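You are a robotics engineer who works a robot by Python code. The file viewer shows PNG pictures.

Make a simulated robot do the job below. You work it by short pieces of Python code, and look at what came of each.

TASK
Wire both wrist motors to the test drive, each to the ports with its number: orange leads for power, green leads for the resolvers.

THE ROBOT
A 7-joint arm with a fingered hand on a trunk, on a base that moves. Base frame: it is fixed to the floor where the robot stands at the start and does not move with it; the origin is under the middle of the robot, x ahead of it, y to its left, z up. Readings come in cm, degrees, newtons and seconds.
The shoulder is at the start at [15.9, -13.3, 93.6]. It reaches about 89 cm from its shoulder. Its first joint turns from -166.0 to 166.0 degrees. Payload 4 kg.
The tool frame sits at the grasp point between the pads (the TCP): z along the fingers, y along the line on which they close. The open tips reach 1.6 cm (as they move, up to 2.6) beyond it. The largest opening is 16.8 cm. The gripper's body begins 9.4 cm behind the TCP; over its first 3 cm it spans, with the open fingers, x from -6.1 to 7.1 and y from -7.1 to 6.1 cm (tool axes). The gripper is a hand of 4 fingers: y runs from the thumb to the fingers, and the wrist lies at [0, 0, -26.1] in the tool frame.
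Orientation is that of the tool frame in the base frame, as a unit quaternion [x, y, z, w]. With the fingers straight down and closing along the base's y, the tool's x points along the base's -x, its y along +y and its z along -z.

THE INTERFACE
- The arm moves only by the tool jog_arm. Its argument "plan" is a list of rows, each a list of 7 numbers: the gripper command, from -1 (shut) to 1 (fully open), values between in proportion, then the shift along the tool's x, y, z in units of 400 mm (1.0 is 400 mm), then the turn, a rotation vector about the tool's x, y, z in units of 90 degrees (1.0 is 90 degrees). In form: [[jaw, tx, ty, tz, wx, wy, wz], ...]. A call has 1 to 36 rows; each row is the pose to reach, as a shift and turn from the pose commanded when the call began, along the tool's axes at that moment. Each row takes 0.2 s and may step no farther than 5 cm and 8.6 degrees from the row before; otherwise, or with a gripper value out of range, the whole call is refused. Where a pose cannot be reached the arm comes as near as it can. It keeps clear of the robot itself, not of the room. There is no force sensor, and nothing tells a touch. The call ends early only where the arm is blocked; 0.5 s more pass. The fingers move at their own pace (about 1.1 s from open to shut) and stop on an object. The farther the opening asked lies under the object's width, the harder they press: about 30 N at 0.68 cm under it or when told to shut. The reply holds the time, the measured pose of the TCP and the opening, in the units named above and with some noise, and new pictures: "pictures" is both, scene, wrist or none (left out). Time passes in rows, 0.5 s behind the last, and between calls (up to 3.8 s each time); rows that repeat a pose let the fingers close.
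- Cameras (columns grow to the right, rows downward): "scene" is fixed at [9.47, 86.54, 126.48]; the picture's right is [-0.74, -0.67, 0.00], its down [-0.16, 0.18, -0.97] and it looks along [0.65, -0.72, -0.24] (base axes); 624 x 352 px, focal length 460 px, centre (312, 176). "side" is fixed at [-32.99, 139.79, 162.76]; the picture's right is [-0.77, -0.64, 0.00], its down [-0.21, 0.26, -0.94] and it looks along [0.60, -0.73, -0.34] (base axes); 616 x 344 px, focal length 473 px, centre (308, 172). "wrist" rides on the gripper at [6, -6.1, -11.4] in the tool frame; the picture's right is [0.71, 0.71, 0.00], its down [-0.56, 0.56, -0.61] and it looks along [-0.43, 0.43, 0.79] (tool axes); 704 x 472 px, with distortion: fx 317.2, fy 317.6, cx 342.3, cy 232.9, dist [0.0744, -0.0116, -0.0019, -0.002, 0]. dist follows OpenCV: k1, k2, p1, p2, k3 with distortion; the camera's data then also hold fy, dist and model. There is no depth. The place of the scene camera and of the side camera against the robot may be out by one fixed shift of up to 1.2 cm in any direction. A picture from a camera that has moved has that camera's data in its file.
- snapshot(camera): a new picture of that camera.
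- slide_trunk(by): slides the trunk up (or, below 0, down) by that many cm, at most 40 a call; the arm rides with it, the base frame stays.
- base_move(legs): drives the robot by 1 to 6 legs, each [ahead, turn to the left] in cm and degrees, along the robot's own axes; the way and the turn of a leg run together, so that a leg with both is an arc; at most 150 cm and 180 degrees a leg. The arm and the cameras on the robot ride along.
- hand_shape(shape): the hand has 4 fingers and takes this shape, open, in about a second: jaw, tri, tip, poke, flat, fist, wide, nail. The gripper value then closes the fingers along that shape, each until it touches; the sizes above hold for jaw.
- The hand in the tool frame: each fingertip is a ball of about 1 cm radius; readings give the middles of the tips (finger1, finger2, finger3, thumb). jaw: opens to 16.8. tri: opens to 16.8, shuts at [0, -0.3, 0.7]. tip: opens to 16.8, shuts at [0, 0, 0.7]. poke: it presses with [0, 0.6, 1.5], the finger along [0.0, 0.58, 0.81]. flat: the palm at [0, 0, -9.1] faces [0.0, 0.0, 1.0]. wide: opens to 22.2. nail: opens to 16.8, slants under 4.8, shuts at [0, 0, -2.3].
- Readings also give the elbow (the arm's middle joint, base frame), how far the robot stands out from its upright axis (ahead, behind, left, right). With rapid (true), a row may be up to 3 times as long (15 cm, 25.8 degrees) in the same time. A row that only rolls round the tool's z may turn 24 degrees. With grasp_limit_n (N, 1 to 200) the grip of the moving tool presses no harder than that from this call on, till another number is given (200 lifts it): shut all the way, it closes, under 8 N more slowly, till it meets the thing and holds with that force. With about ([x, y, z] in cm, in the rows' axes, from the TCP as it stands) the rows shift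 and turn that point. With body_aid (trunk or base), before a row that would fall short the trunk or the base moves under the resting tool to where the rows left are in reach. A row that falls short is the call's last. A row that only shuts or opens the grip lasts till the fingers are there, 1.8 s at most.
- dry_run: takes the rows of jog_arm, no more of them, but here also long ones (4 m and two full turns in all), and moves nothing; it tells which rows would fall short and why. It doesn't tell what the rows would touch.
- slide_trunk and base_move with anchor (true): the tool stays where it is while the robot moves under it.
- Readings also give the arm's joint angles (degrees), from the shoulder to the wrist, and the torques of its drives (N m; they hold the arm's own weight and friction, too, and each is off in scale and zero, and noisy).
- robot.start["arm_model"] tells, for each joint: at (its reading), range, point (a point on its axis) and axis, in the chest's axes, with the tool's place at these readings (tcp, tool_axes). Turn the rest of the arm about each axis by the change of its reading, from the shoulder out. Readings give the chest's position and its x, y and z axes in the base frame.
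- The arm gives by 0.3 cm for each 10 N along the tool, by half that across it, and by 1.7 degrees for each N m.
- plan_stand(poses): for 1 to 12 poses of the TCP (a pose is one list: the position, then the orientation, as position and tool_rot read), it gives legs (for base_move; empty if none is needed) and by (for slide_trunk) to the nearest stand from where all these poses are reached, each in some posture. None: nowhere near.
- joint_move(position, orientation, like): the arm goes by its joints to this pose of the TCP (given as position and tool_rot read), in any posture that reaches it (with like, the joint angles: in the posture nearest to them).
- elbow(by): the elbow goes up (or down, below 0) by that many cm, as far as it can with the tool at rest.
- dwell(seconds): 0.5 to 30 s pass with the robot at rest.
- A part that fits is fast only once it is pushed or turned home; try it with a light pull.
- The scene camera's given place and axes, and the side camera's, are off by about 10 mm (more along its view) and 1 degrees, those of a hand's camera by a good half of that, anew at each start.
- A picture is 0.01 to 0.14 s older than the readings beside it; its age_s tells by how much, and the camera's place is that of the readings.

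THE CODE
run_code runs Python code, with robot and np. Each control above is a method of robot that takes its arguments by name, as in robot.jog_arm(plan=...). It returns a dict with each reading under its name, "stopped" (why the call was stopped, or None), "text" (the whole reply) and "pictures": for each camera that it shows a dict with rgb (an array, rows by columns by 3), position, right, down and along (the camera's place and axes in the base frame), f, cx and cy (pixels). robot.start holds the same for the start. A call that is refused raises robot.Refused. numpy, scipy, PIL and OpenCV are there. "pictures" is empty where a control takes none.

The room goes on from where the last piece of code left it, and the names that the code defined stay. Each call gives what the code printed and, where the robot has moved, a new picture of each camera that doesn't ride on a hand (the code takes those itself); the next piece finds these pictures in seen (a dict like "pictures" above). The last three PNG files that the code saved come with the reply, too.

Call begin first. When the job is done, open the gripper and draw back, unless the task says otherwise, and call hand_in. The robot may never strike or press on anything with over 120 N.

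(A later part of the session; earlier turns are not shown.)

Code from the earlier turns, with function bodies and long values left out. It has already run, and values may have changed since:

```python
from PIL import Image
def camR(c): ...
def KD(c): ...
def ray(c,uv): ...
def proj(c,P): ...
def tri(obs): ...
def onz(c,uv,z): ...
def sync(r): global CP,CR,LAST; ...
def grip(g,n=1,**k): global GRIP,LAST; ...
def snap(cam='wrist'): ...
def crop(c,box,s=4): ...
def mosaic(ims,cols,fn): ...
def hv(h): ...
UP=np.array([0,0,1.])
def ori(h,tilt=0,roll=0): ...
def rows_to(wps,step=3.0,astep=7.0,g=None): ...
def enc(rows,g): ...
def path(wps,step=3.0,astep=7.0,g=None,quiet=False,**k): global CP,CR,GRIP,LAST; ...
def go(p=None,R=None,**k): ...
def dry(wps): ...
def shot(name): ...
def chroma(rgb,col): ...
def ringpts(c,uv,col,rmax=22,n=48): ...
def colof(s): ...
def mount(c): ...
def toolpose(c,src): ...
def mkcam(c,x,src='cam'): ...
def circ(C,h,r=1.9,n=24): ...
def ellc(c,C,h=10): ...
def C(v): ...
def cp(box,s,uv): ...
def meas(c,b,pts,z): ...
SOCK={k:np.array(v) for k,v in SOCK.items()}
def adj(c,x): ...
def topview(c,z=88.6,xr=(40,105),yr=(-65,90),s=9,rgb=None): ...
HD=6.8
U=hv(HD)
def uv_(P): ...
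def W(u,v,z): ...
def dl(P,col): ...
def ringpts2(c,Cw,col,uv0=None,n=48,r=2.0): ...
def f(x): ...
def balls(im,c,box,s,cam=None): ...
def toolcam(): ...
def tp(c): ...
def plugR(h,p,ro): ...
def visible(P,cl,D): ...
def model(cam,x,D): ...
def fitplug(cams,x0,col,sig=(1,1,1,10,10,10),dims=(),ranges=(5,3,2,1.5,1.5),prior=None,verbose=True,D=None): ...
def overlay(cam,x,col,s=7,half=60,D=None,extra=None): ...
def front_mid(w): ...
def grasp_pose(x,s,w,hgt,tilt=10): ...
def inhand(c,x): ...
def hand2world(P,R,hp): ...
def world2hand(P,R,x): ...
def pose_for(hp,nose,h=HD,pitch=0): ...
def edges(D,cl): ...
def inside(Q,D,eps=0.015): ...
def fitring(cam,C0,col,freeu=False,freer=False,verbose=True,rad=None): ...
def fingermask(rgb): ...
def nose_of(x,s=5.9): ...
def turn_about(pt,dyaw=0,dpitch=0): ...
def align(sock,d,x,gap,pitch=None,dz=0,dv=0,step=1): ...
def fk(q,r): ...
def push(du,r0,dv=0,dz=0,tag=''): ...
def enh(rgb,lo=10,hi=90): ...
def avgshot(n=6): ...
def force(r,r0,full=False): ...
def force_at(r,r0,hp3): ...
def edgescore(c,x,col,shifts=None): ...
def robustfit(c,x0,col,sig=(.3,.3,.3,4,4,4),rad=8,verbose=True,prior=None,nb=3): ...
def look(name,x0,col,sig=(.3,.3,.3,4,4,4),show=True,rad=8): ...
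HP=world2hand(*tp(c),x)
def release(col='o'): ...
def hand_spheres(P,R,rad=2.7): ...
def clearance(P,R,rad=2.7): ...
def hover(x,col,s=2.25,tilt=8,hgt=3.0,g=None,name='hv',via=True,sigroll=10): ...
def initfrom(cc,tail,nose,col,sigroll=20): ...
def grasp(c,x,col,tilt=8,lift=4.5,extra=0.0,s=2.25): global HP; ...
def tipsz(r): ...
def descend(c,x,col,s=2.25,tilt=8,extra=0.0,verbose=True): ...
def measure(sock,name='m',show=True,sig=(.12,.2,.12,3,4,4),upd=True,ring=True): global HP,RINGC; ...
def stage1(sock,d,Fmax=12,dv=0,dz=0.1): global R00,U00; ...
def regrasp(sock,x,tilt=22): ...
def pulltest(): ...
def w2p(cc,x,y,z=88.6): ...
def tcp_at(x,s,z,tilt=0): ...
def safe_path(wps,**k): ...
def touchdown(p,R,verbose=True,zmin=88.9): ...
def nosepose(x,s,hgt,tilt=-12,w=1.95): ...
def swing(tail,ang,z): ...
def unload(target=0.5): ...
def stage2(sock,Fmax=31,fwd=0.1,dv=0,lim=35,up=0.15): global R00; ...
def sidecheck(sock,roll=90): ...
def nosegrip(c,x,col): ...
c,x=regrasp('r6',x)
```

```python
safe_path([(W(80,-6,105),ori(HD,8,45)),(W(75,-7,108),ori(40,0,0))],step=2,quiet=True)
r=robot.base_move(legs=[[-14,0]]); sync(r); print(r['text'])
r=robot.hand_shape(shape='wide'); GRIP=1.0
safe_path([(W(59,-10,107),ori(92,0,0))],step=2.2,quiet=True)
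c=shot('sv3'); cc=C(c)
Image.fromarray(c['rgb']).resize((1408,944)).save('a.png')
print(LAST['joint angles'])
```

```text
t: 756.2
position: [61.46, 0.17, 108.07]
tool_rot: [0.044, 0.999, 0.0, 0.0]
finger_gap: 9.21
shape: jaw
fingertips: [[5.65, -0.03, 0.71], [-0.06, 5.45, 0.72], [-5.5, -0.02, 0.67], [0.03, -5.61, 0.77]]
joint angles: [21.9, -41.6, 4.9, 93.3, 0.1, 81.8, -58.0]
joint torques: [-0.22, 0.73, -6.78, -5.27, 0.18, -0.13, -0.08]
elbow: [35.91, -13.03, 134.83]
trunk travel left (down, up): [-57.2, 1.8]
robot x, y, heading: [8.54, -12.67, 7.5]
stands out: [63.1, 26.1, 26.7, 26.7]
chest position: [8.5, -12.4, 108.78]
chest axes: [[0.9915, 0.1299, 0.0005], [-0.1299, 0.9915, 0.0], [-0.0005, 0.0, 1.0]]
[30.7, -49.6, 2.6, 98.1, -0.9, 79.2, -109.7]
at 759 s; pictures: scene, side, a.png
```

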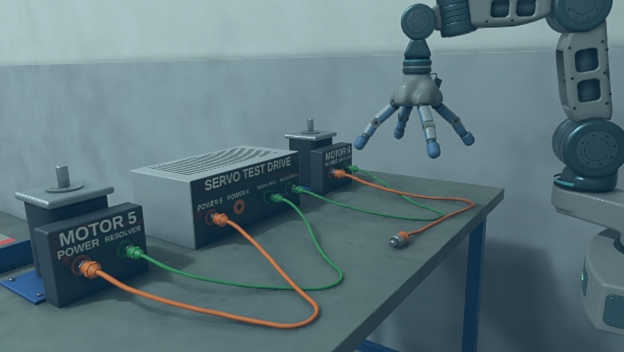

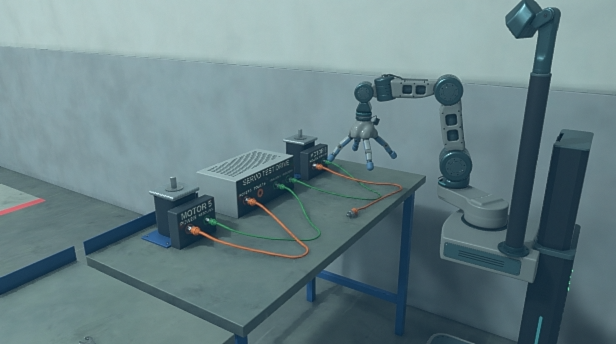

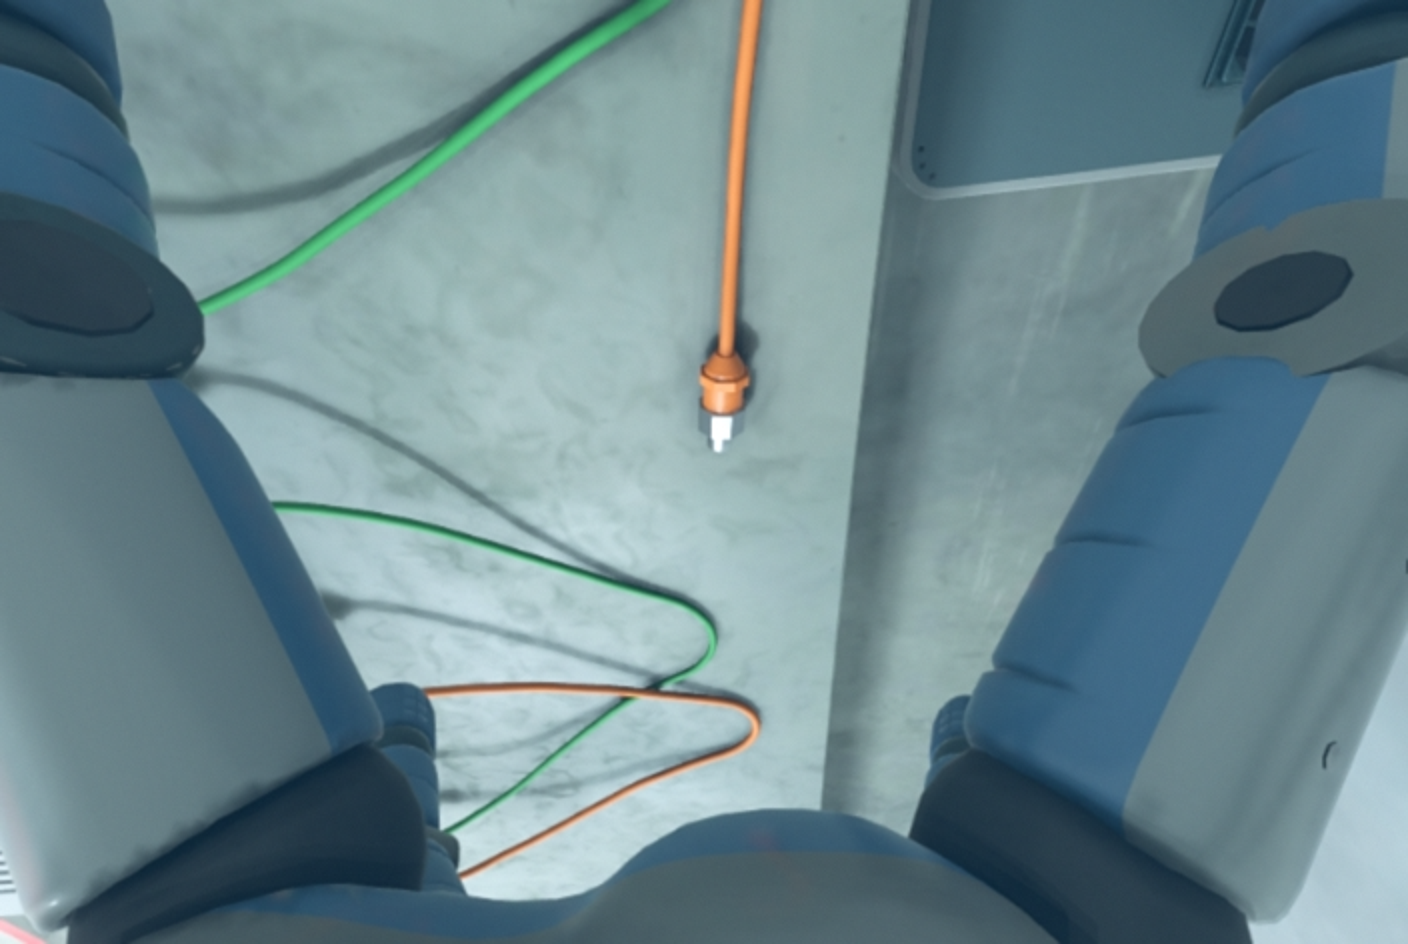

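```python
xo2=initfrom(cc,(726/2,354/2),(717/2,450/2),'o')
r=robot.hand_shape(shape='jaw'); GRIP=1.0
p,R=grasp_pose(xo2,2.25,1.98,0,9)
print(robot.dry_run(plan=enc(rows_to([(p+UP*6,R),(p,R)],step=4.5,astep=8.4),GRIP))['text'])
c,x=hover(xo2,'o',tilt=9)
crop(snap('scene'),(260,130,520,290),5).save('b.png')
```

```text
init [57.61 -1.4  89.09] [90.15 -0.12  1.2 ] score 3.65
every row is in reach
fingertips at the last pose, as now bent (base frame): [[50.7, -3.3, 87.8], [50.7, 9.9, 89.8], [64.0, 10.0, 89.9], [63.9, -3.1, 87.8]]
clear 28.54
fit [57.28  5.52 89.13 90.44 -0.39  1.33] score 3.98
plug in hand (fwd,left,up) [ 1.69 -0.08 -3.48] yaw 0.3 pitch -9.3
tips in plug frame [[-2.2, 2.6, 1.98], [2.54, 2.53, 2.85], [2.59, -2.27, 2.99], [-2.27, -2.29, 2.16]]
[57.53 -1.3  89.13] [30.2, -52.0, 10.7, 119.8, -10.9, 44.7, -97.9]
at 766 s; pictures: scene, side, a.png, b.png
```

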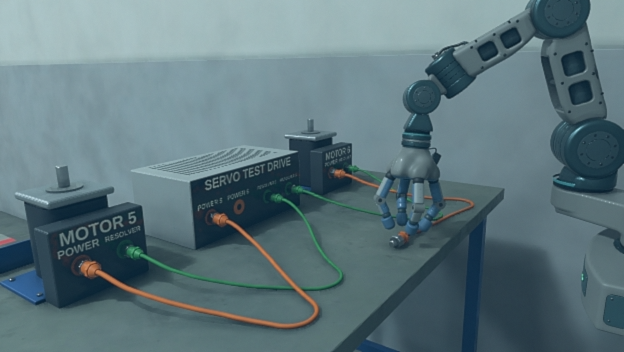

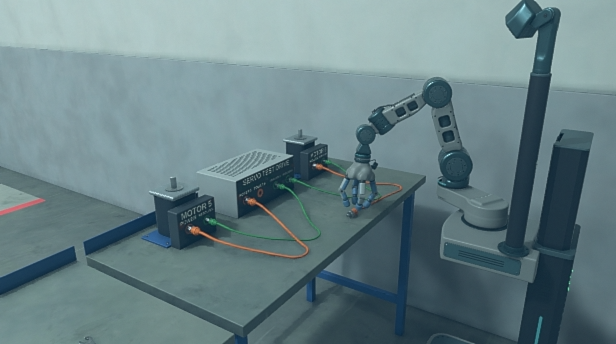

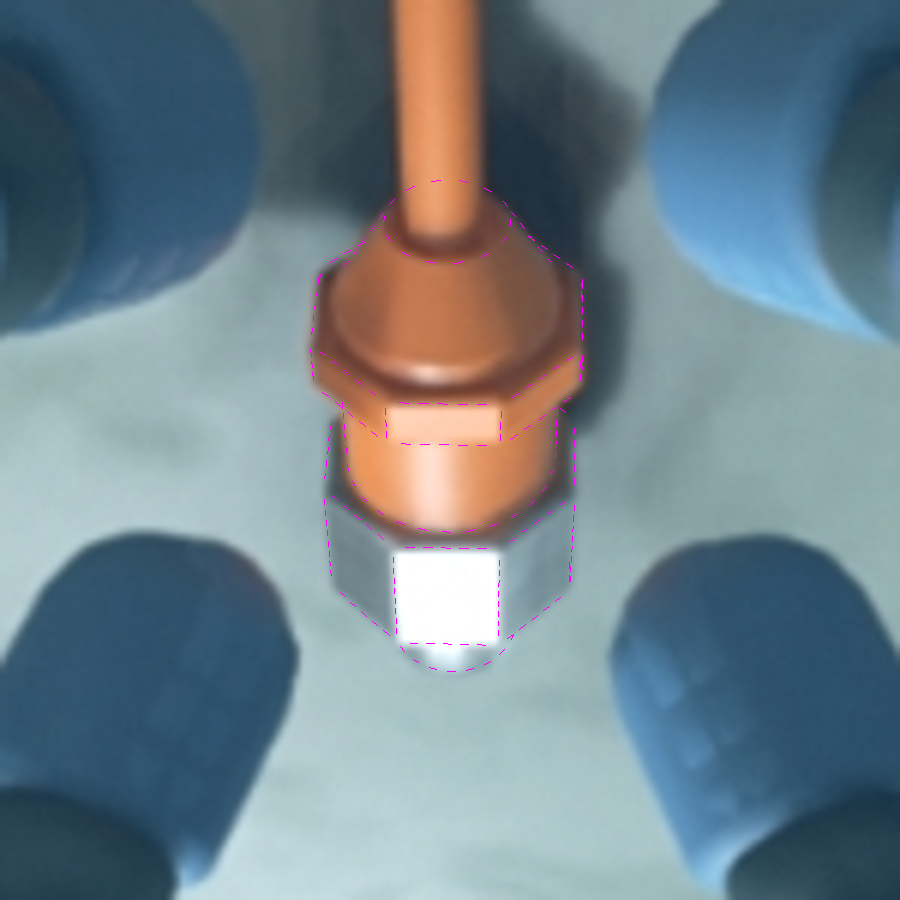

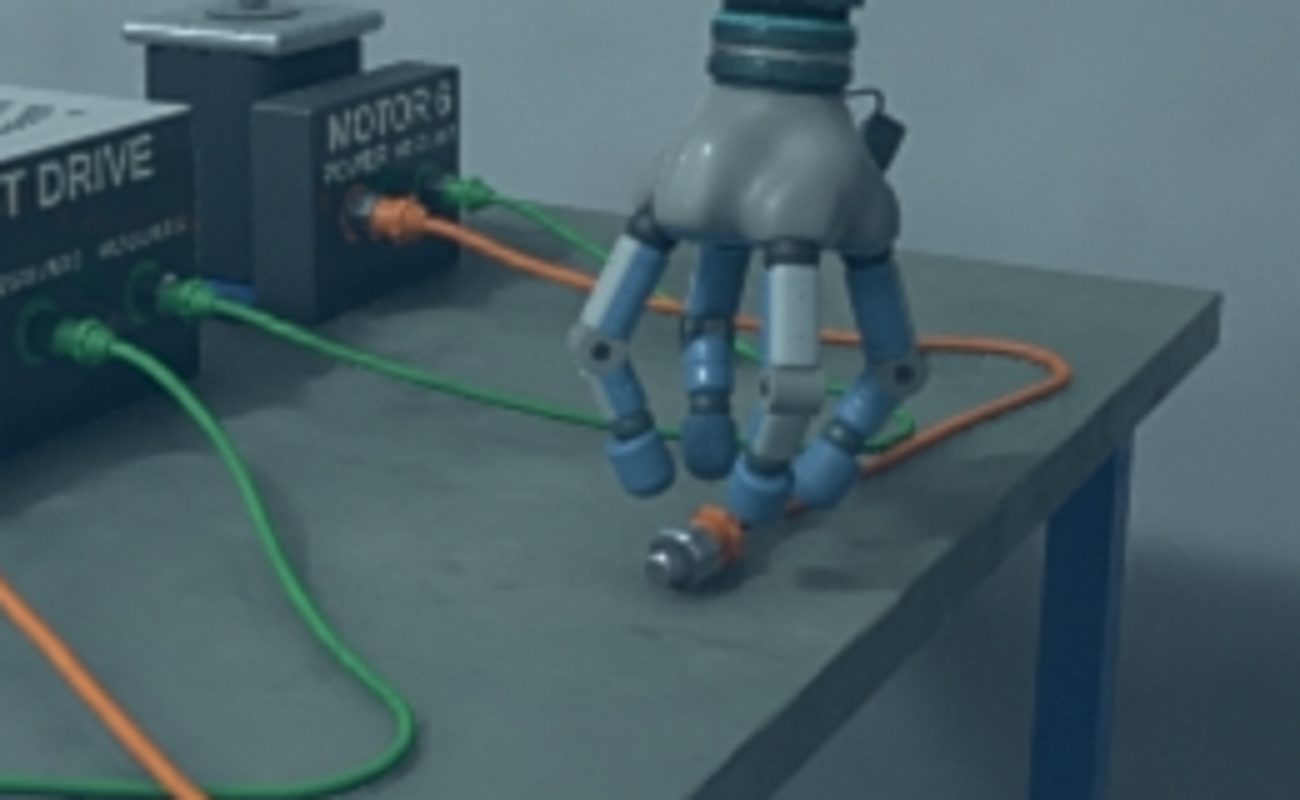

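```python
c,x=grasp(c,x,'o',tilt=9,s=2.25)
```

```text
F [ 0.23  0.17 -0.45] tips z [89.55 90.39 90.41 89.62]
F [ 0.09  0.08 -0.21] tips z [89.44 90.28 90.3  89.51]
F [-0.04 -0.27  0.69] tips z [89.25 90.09 90.11 89.32]
F [ 0.06  0.09 -0.25] tips z [89.12 89.94 89.96 89.18]
F [-0.38 -0.62  0.58] tips z [89.01 89.83 89.85 89.07]
F [ 0.68  0.74 -2.62] tips z [88.99 89.81 89.83 89.05]
fit [57.36  5.45 89.19 90.64 -0.29  1.36] score 4.15
plug in hand (fwd,left,up) [ 1.89 -0.01 -1.28] yaw -0.0 pitch -9.0
tips in plug frame [[-2.06, 2.45, -0.2], [2.69, 2.4, 0.64], [2.76, -2.4, 0.78], [-2.11, -2.44, -0.01]]
1.8 [[1.41, -0.04, 0.63], [0.02, 2.51, 0.59], [-2.43, 0.02, 0.59], [0.02, -1.35, 0.61]]
fit [57.21  5.66 93.72 90.78  3.28  1.49] score 2.54
plug in hand (fwd,left,up) [ 2.    0.01 -1.11] yaw 0.1 pitch -5.5
tips in plug frame [[-0.76, 0.97, 0.16], [2.02, 1.79, 0.44], [1.98, -1.7, 0.54], [-0.7, -0.94, 0.24]]
before [ 1.89 -0.01 -1.28 -0.02 -8.97  1.43] after [ 2.    0.01 -1.11  0.11 -5.53  1.61]
at 776 s; pictures: scene, side, a.png
```

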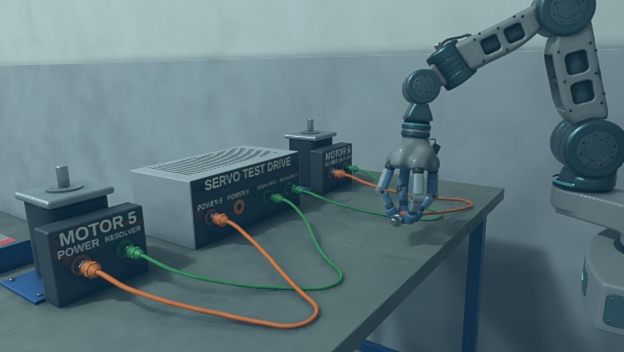

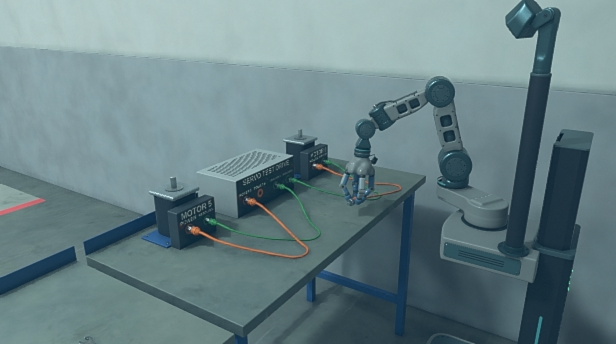

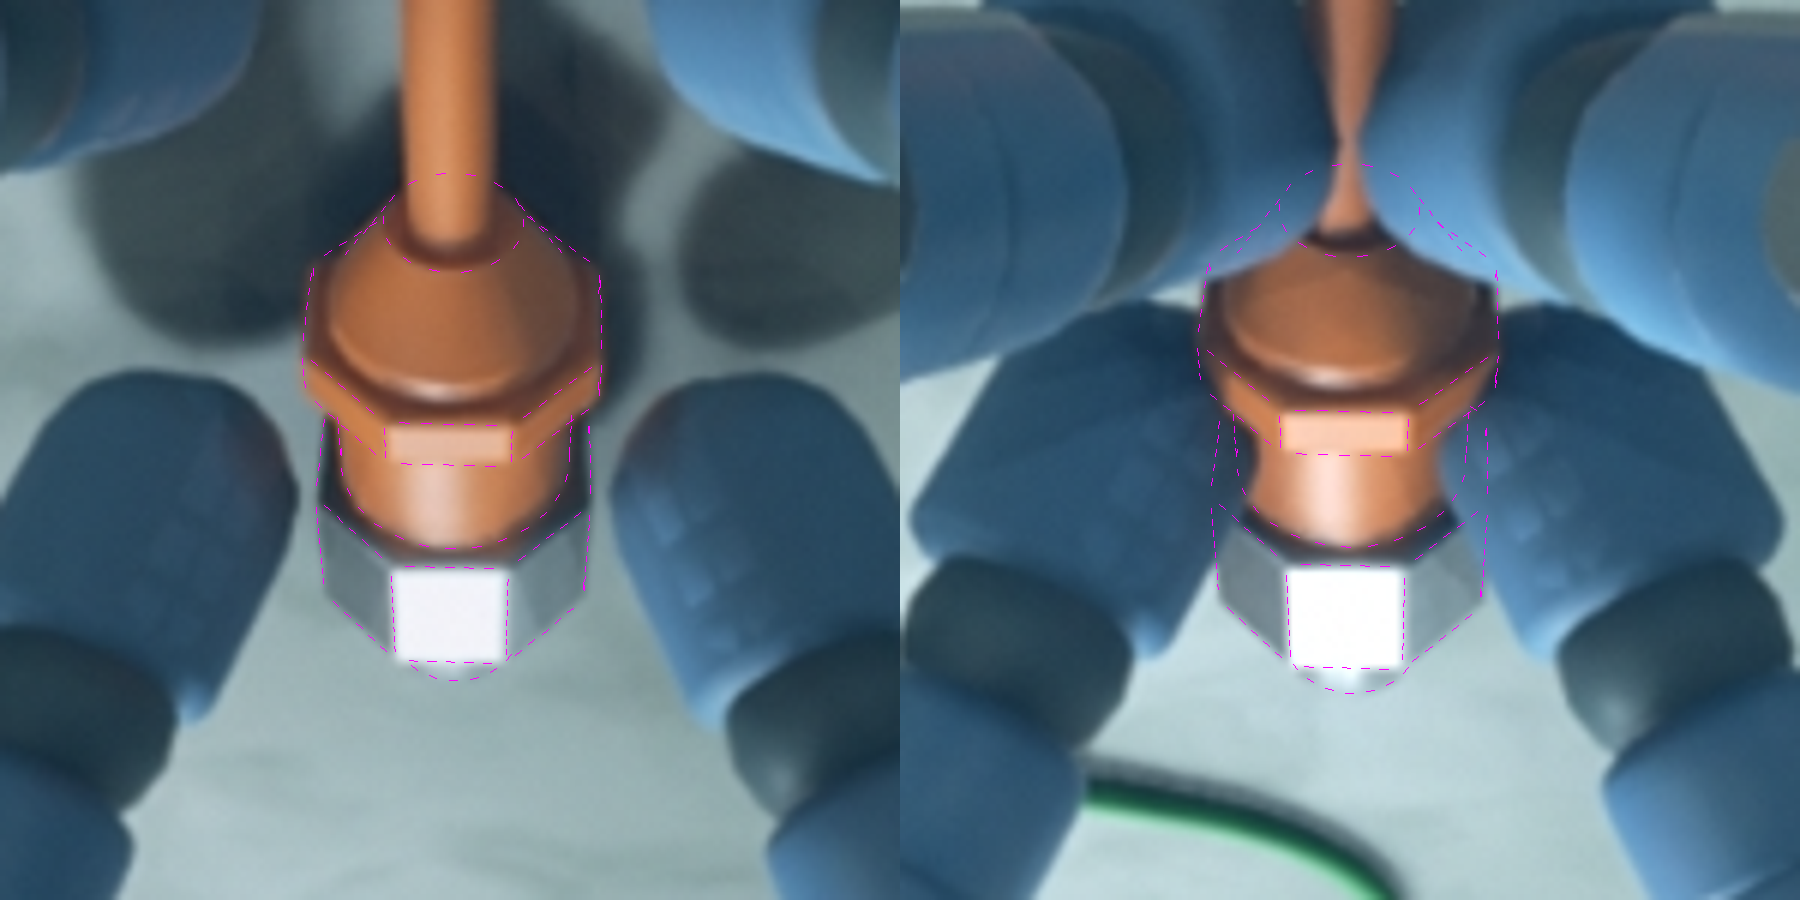

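```python
wps=[(W(59,0,99),ori(86,9)),(W(66,4,101),ori(66,9)),(W(73,8,101),ori(42,9))]
print([clearance(p,R,2.7) for p,R in wps])
safe_path(wps,step=1.4,astep=4,quiet=True)
r=robot.base_move(legs=[[13,0]],anchor=True); sync(r); print(r['text'])
crop(snap('scene'),(200,130,520,330),5).save('a.png')
```

```text
[np.float64(26.99), np.float64(19.52), np.float64(12.69)]
t: 783.0
position: [71.28, 16.47, 101.07]
tool_rot: [0.027, 0.997, 0.054, 0.055]
finger_gap: 1.78
shape: jaw
fingertips: [[1.24, -0.01, 0.66], [0.02, 2.51, 0.59], [-2.43, 0.02, 0.59], [0.02, -1.35, 0.61]]
joint angles: [11.4, -49.3, 7.6, 104.8, 0.7, 58.7, -42.2]
joint torques: [0.2, 0.72, -7.46, -5.66, 0.08, -0.46, -0.03]
elbow: [48.46, -6.05, 134.5]
trunk travel left (down, up): [-57.3, 1.7]
robot x, y, heading: [21.28, -10.57, 7.5]
stands out: [60.1, 26.0, 27.5, 26.7]
chest position: [21.28, -10.63, 108.78]
chest axes: [[0.9915, 0.1298, 0.0], [-0.1298, 0.9915, -0.0001], [0.0, 0.0001, 1.0]]
at 783 s; pictures: scene, side, a.png
```

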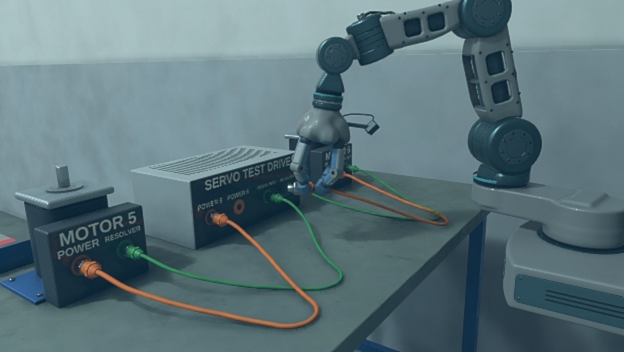

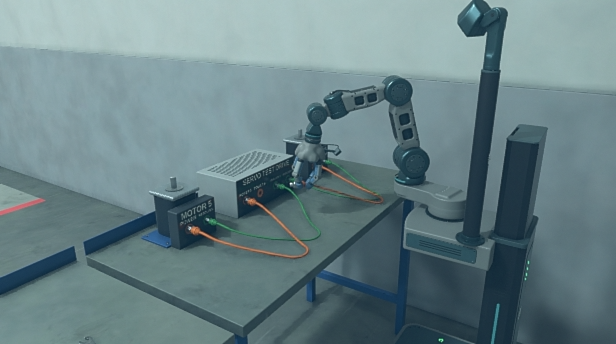

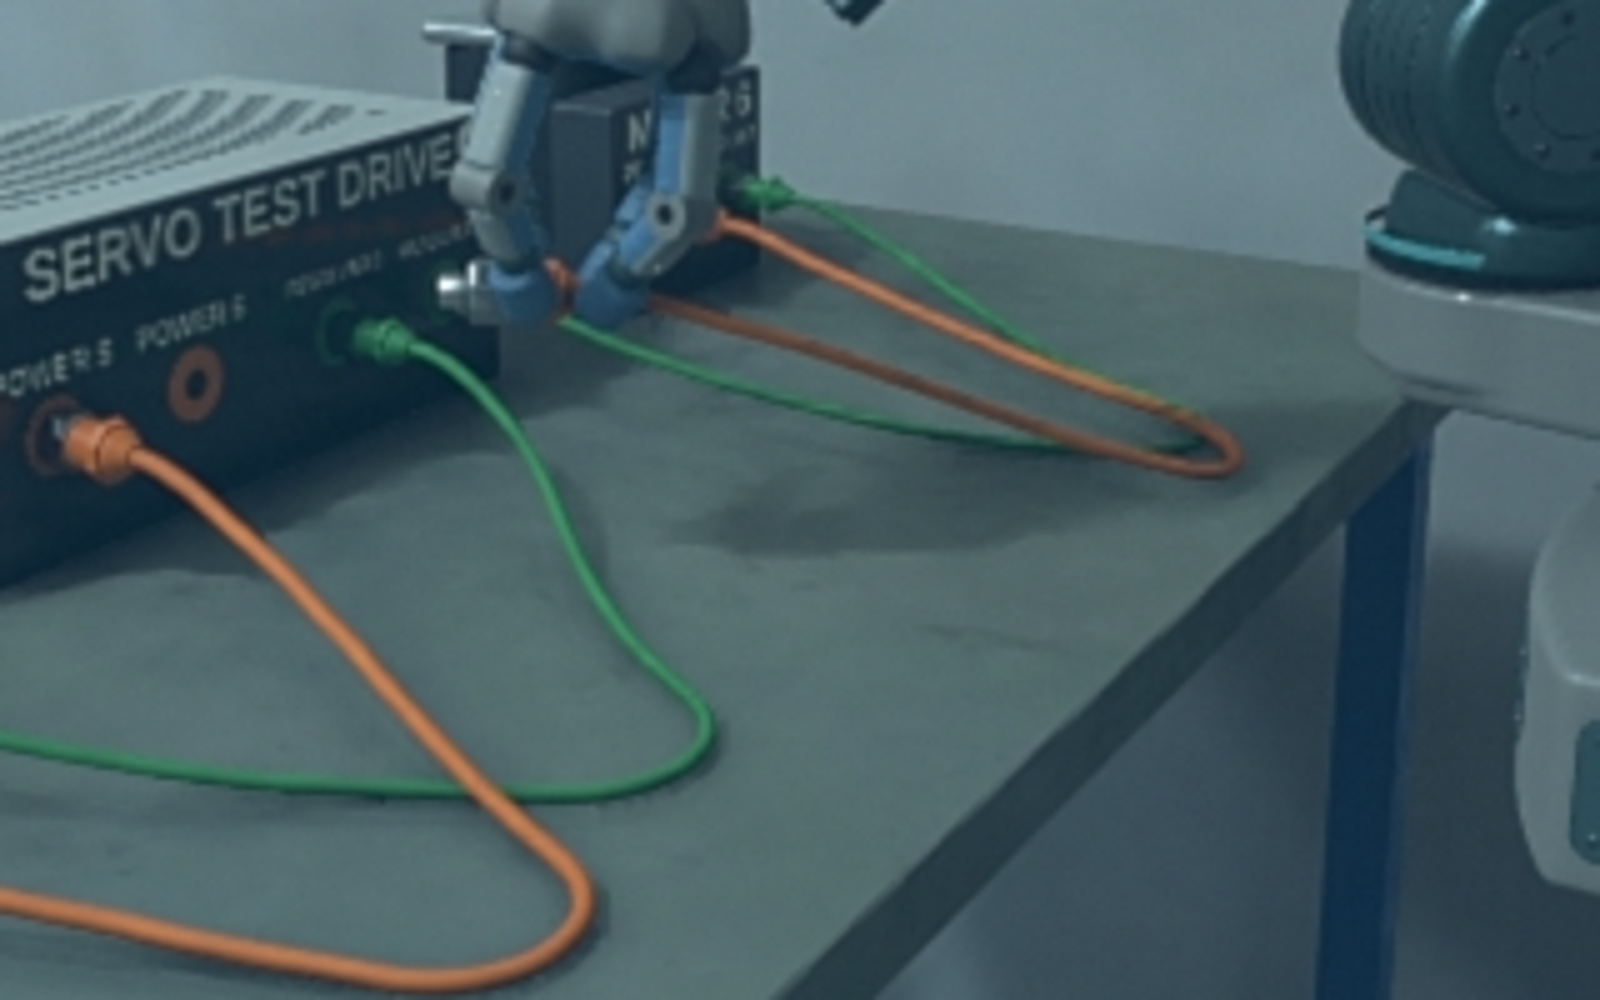

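```python
p,R=pose_for(HP,SOCK['p6']-U*2.8,pitch=2)
print(uv_(p))
wps=[(W(79,10.5,99.5),ori(22,8)),(p+W(-0.8,0,2.5),R),(p,R)]
print([clearance(p_,R_,2.7) for p_,R_ in wps])
safe_path(wps,step=1.2,astep=4,quiet=True)
d,x,c=measure('p6'); print(LAST['joint angles'])
crop(snap('scene'),(200,130,520,330),5).save('b.png')
```

```text
[83.38 11.07 94.55]
[np.float64(7.21), np.float64(4.48), np.float64(3.68)]
ring dv,dz,du,dr [ 0.27  0.06  0.   -0.  ] n 62 rms 0.013
nose-ring u,v,z [-2.85  0.18  0.07] yaw 0.1 pitch 5.0 | hp [ 2.    0.02 -1.11 -0.08 -2.82 -1.41] tool-cmd [-0.04  0.43 -0.07]
[0.7, -34.3, 32.4, 82.5, 8.3, 58.3, -18.2]
at 786 s; pictures: scene, side, a.png, b.png
```

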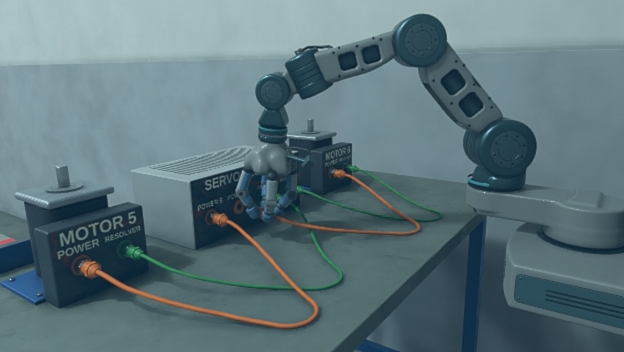

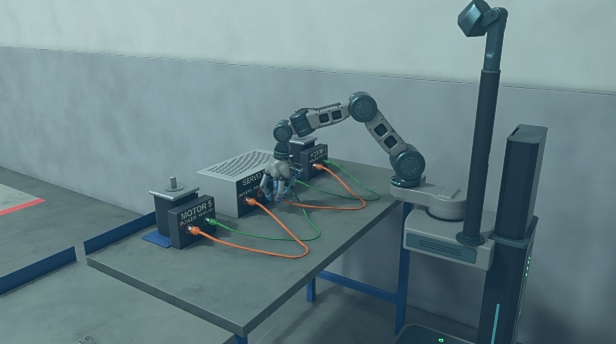

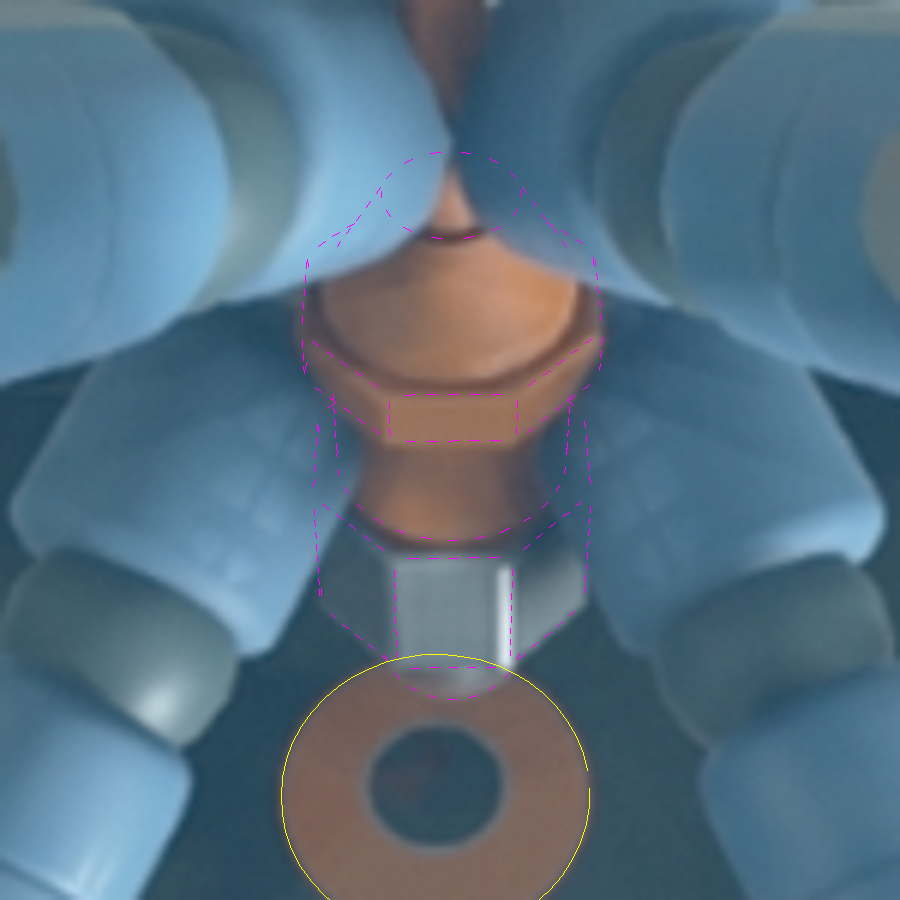

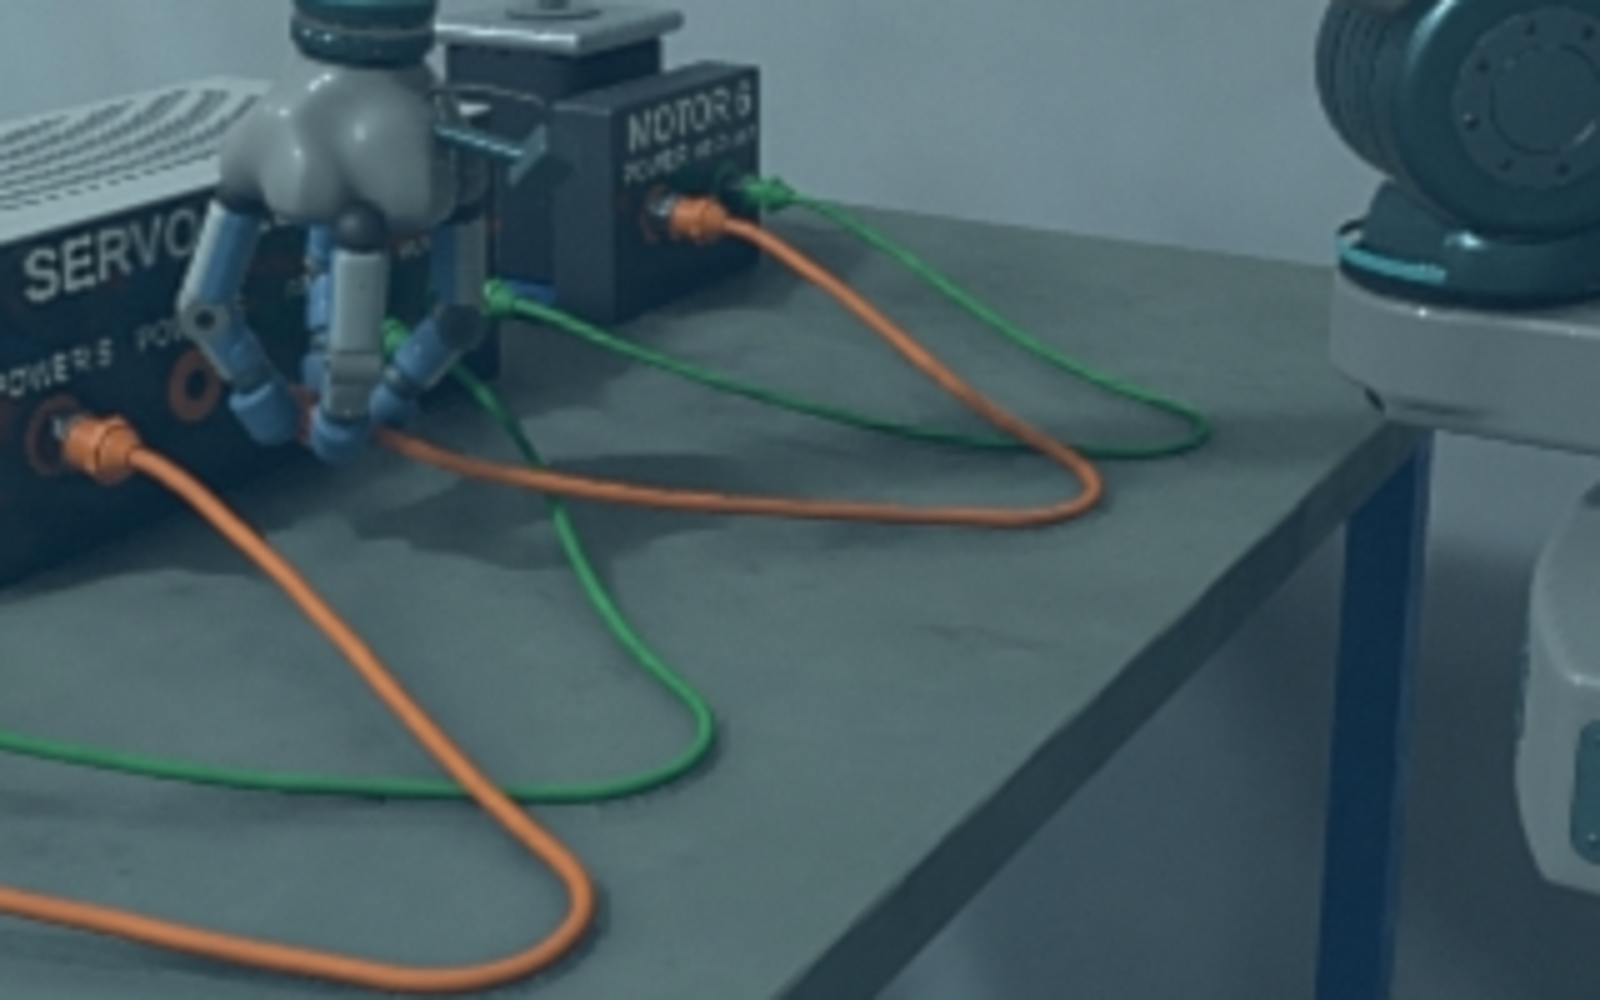

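```python
align('p6',d,x,1.2,pitch=3.5,dz=0.08); d,x,c=measure('p6')
```

```text
ring dv,dz,du,dr [ 0.16  0.14 -0.    0.  ] n 32 rms 0.006
nose-ring u,v,z [-1.2  -0.04  0.08] yaw -0.1 pitch 3.6 | hp [ 2.    0.01 -1.11 -0.01 -2.62 -1.74] tool-cmd [-0.04  0.31  0.02]
at 787 s; pictures: scene, side, a.png
```

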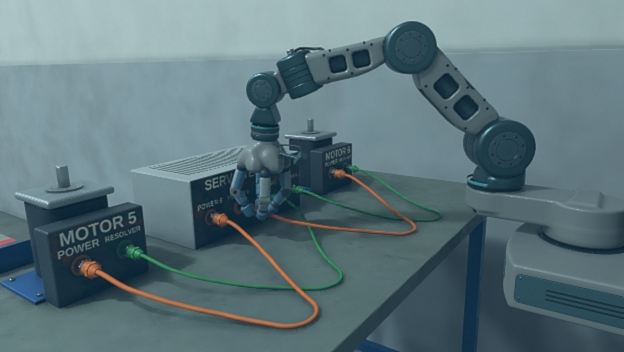

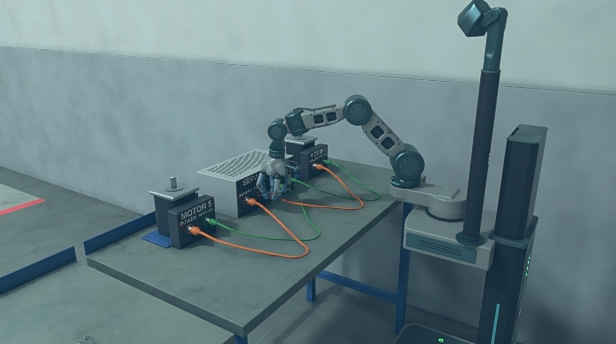

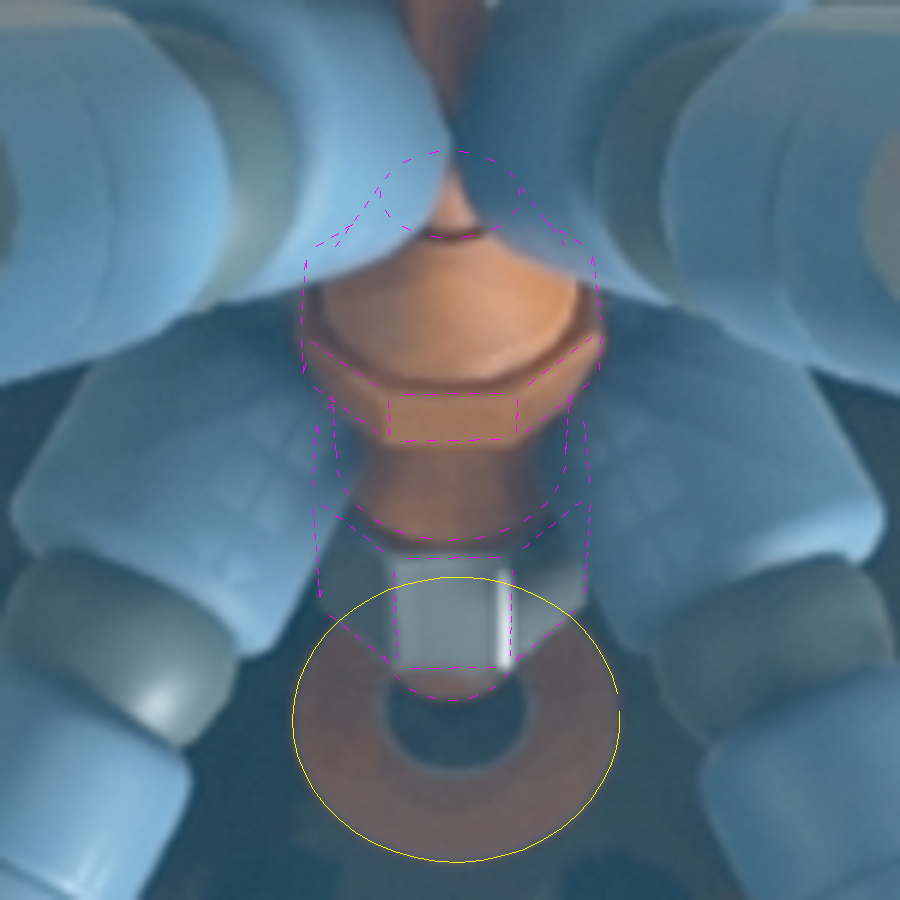

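```python
r=stage1('p6',d,Fmax=11,dz=0.1)
d,x,c=measure('p6',ring=False,upd=False)
```

```text
cmd u 85.94 lag [ 0.06  0.03 -0.08] F [ 0.23 -0.18  0.23] tips [1.24 2.27 2.45 1.29]
 cmd u 86.11 lag [ 0.01  0.07 -0.14] F [-0.25  0.37 -0.3 ] tips [1.24 2.27 2.45 1.29]
      depth -0.18
 cmd u 86.28 lag [ 0.01  0.03 -0.12] F [-0.1   0.28  0.19] tips [1.24 2.27 2.45 1.29]
      depth -0.01
 cmd u 86.45 lag [-0.13  0.17 -0.1 ] F [ 0.36 -0.29  0.34] tips [1.24 2.27 2.45 1.29]
      depth 0.02
 cmd u 86.62 lag [ 0.03  0.04 -0.06] F [3.16 0.41 0.19] tips [1.24 2.27 2.45 1.29]
      depth 0.34
 cmd u 86.79 lag [-0.25 -0.   -0.14] F [ 5.08  1.09 -0.59] tips [1.24 2.27 2.29 1.29]
      depth 0.24
 cmd u 86.96 lag [-0.27  0.09 -0.11] F [ 7.59  1.15 -1.41] tips [1.24 2.27 2.29 1.29]
      depth 0.39
 cmd u 87.13 lag [-0.21  0.1  -0.05] F [ 6.67  0.67 -0.38] tips [1.24 2.27 2.29 1.29]
      depth 0.61
 cmd u 87.30 lag [-0.21  0.18 -0.11] F [ 9.88  1.47 -1.26] tips [1.24 2.27 2.29 1.29]
      depth 0.78
 cmd u 87.47 lag [-0.36  0.16 -0.12] F [12.54  1.33 -2.18] tips [1.24 2.27 2.29 1.29]
      depth 0.80
nose-ring u,v,z [0.73 0.04 0.14] yaw -0.1 pitch 3.1 | hp [ 1.97 -0.   -1.11  0.02 -2.79 -0.22] tool-cmd [-0.5   0.19 -0.04]
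at 793 s; pictures: scene, side, a.png
```

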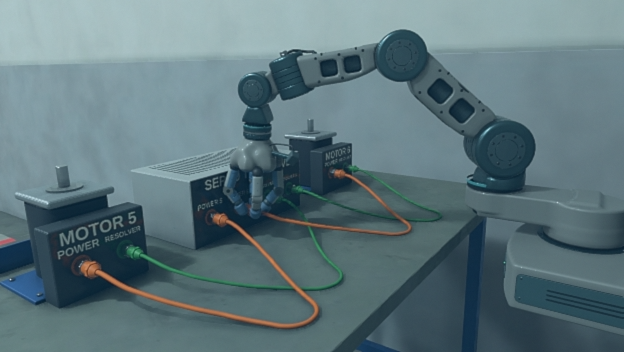

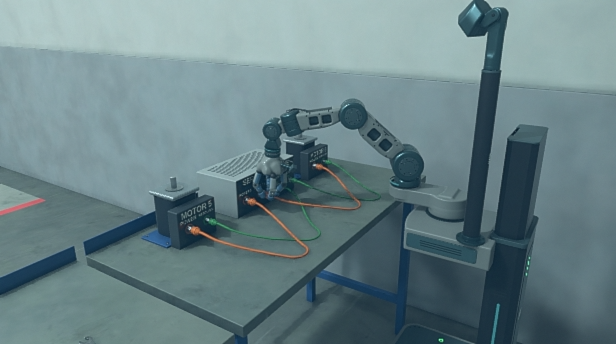

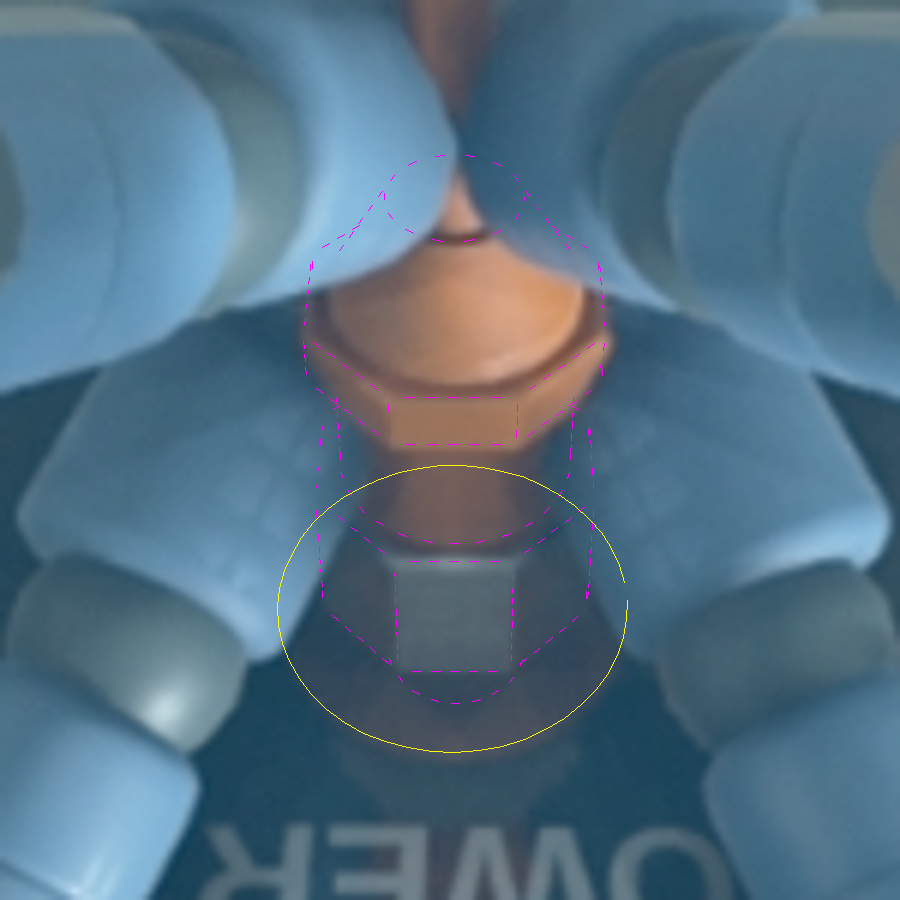

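```python
c,x=regrasp('p6',x)
print(world2hand(*tp(c),x))
```

```text
cmd u 87.03 lag [ 0.07  0.15 -0.13] F [ 2.73 -0.46 -0.37] tips [1.24 2.27 2.29 1.29]
 cmd u 86.94 lag [ 0.15  0.15 -0.1 ] F [ 0.61 -0.26  1.06] tips [1.24 2.27 2.29 1.29]
fit [86.97 21.76 94.11  7.27  4.68  0.06] score 2.76
plug in hand (fwd,left,up) [ 2.13  0.01 -0.98] yaw 0.5 pitch -1.8
tips in plug frame [[-2.26, 2.48, 0.13], [2.77, 2.48, 0.32], [2.67, -2.49, 0.37], [-2.28, -2.46, 0.12]]
after release [0.62 0.26 0.57]
clear 1.16 0.79
fit [86.72 21.69 93.79  7.22  2.62 -0.52] score 2.73
plug in hand (fwd,left,up) [ 2.21 -0.   -1.83] yaw 0.6 pitch -19.3
tips in plug frame [[-2.44, 2.51, -0.45], [2.21, 2.44, 1.23], [2.18, -2.48, 1.22], [-2.47, -2.43, -0.51]]
[0.38 0.21 0.12]
fit [86.75 21.75 93.8   7.48  2.98 -0.12] score 2.75
plug in hand (fwd,left,up) [ 2.01 -0.01 -0.97] yaw 0.8 pitch -19.0
tips in plug frame [[-1.96, 2.53, -1.19], [2.7, 2.45, 0.46], [2.65, -2.47, 0.48], [-2.01, -2.41, -1.22]]
[0.41 0.28 0.15]
[  2.01  -0.01  -0.97   0.84 -18.96   0.13]
at 800 s; pictures: scene, side, a.png
```

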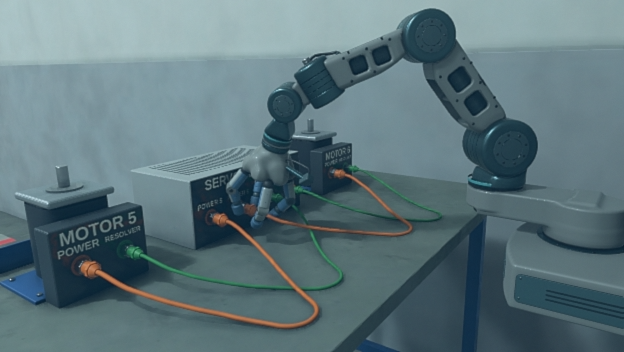

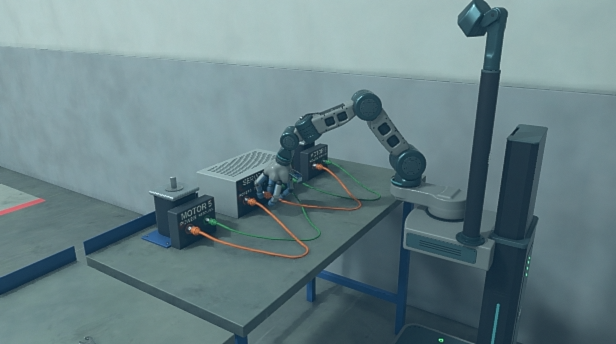

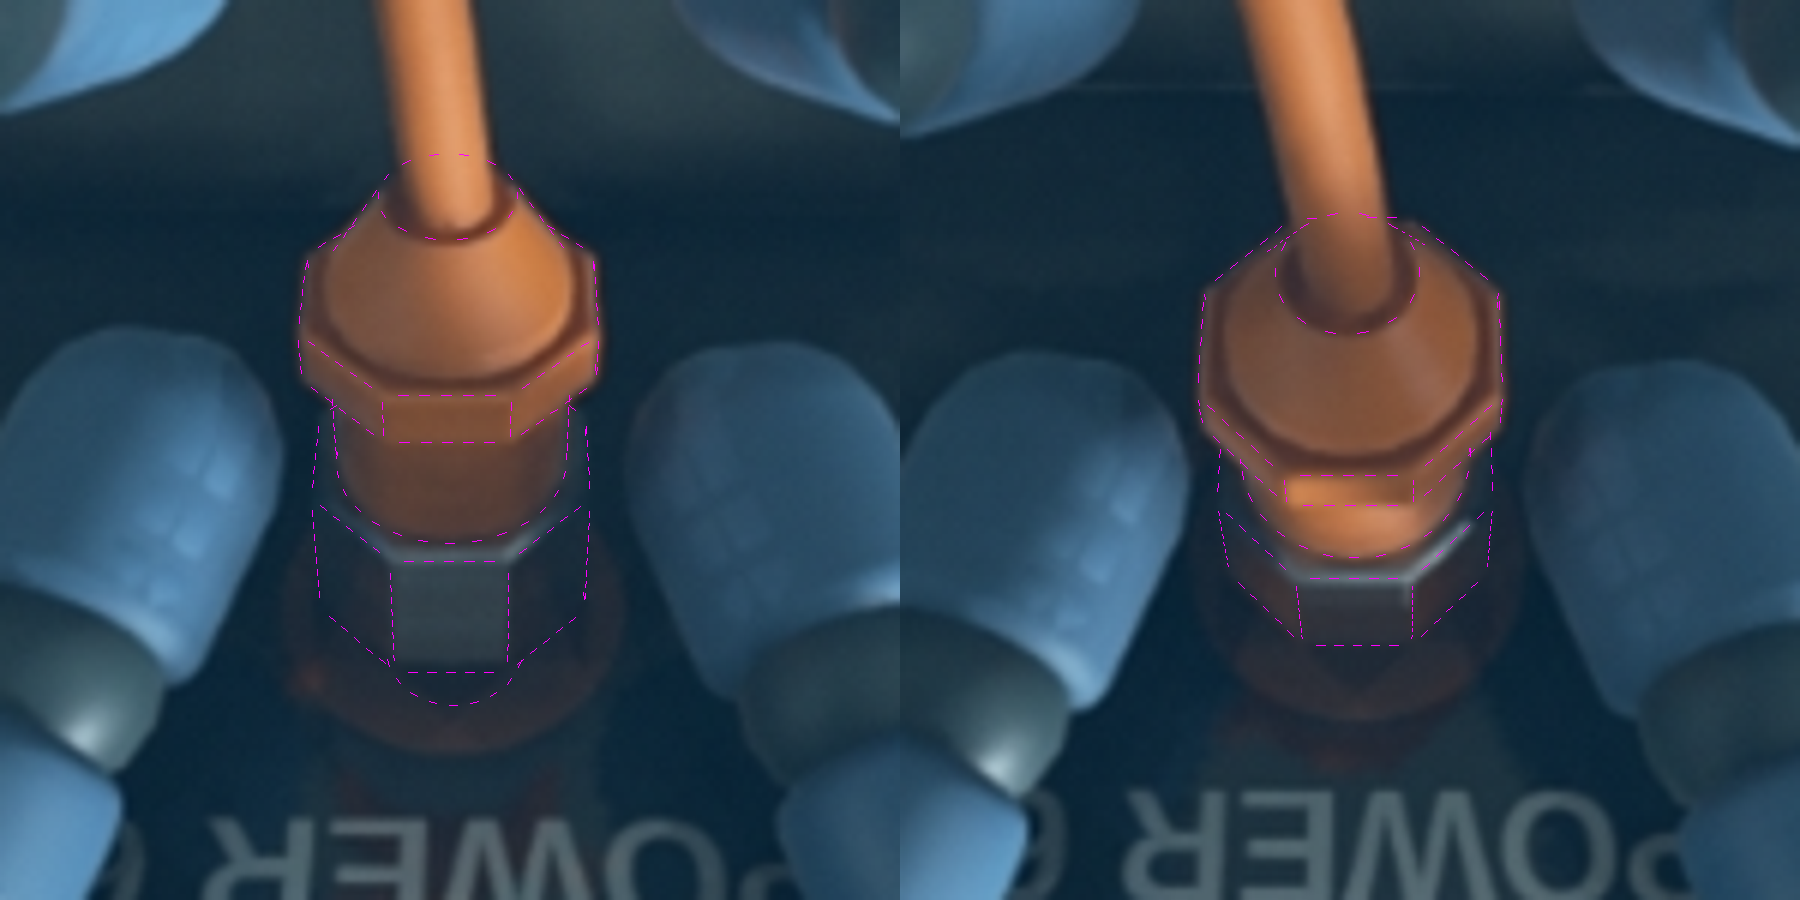

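```python
r=stage2('p6',fwd=0.1,dv=0.0,up=0.12,Fmax=29)
```

```text
3.21 [[2.53, 0.01, 0.62], [-0.01, 2.71, 0.71], [-2.71, -0.01, 0.68], [-0.02, -2.46, 0.69]] [-0.97 -0.12  0.05]
 cmd u 86.93 lag [ 0.02  0.16 -0.13] F [ 1.31  0.31 -0.03] tips [2.53 2.63 2.62 2.46]
2.92 [[1.26, -0.01, 0.18], [-0.03, 2.21, 0.59], [-2.41, 0.04, 0.59], [-0.01, -1.42, 0.18]] [-0.11  0.52 -0.8 ]
 cmd u 87.13 lag [-0.18  0.    0.06] F [ 6.11  2.36 -1.9 ] tips [1.26 2.21 2.34 1.42]
      moved 0.20
 cmd u 87.33 lag [-0.36 -0.    0.04] F [10.79  3.03 -3.46] tips [1.26 2.21 2.34 1.51]
      moved 0.22
 cmd u 87.53 lag [-0.51 -0.05 -0.08] F [14.89  3.56 -4.28] tips [1.26 2.21 2.34 1.51]
      moved 0.28
 cmd u 87.73 lag [-0.61  0.08 -0.04] F [17.49  4.17 -4.64] tips [1.26 2.21 2.34 1.51]
      moved 0.37
 cmd u 87.93 lag [-0.44 -0.04  0.1 ] F [17.03  4.09 -4.6 ] tips [1.26 2.21 2.34 1.51]
      moved 0.75
 cmd u 88.13 lag [-0.56 -0.   -0.02] F [18.85  4.58 -3.95] tips [1.26 2.21 2.34 1.51]
      moved 0.83
 cmd u 88.33 lag [-0.76  0.01 -0.03] F [22.78  4.93 -5.22] tips [1.26 2.21 2.34 1.51]
      moved 0.83
 cmd u 88.53 lag [-0.94  0.02 -0.04] F [30.88  5.86 -7.4 ] tips [1.26 2.21 2.34 1.51]
      moved 0.85
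at 808 s; pictures: scene, side
```

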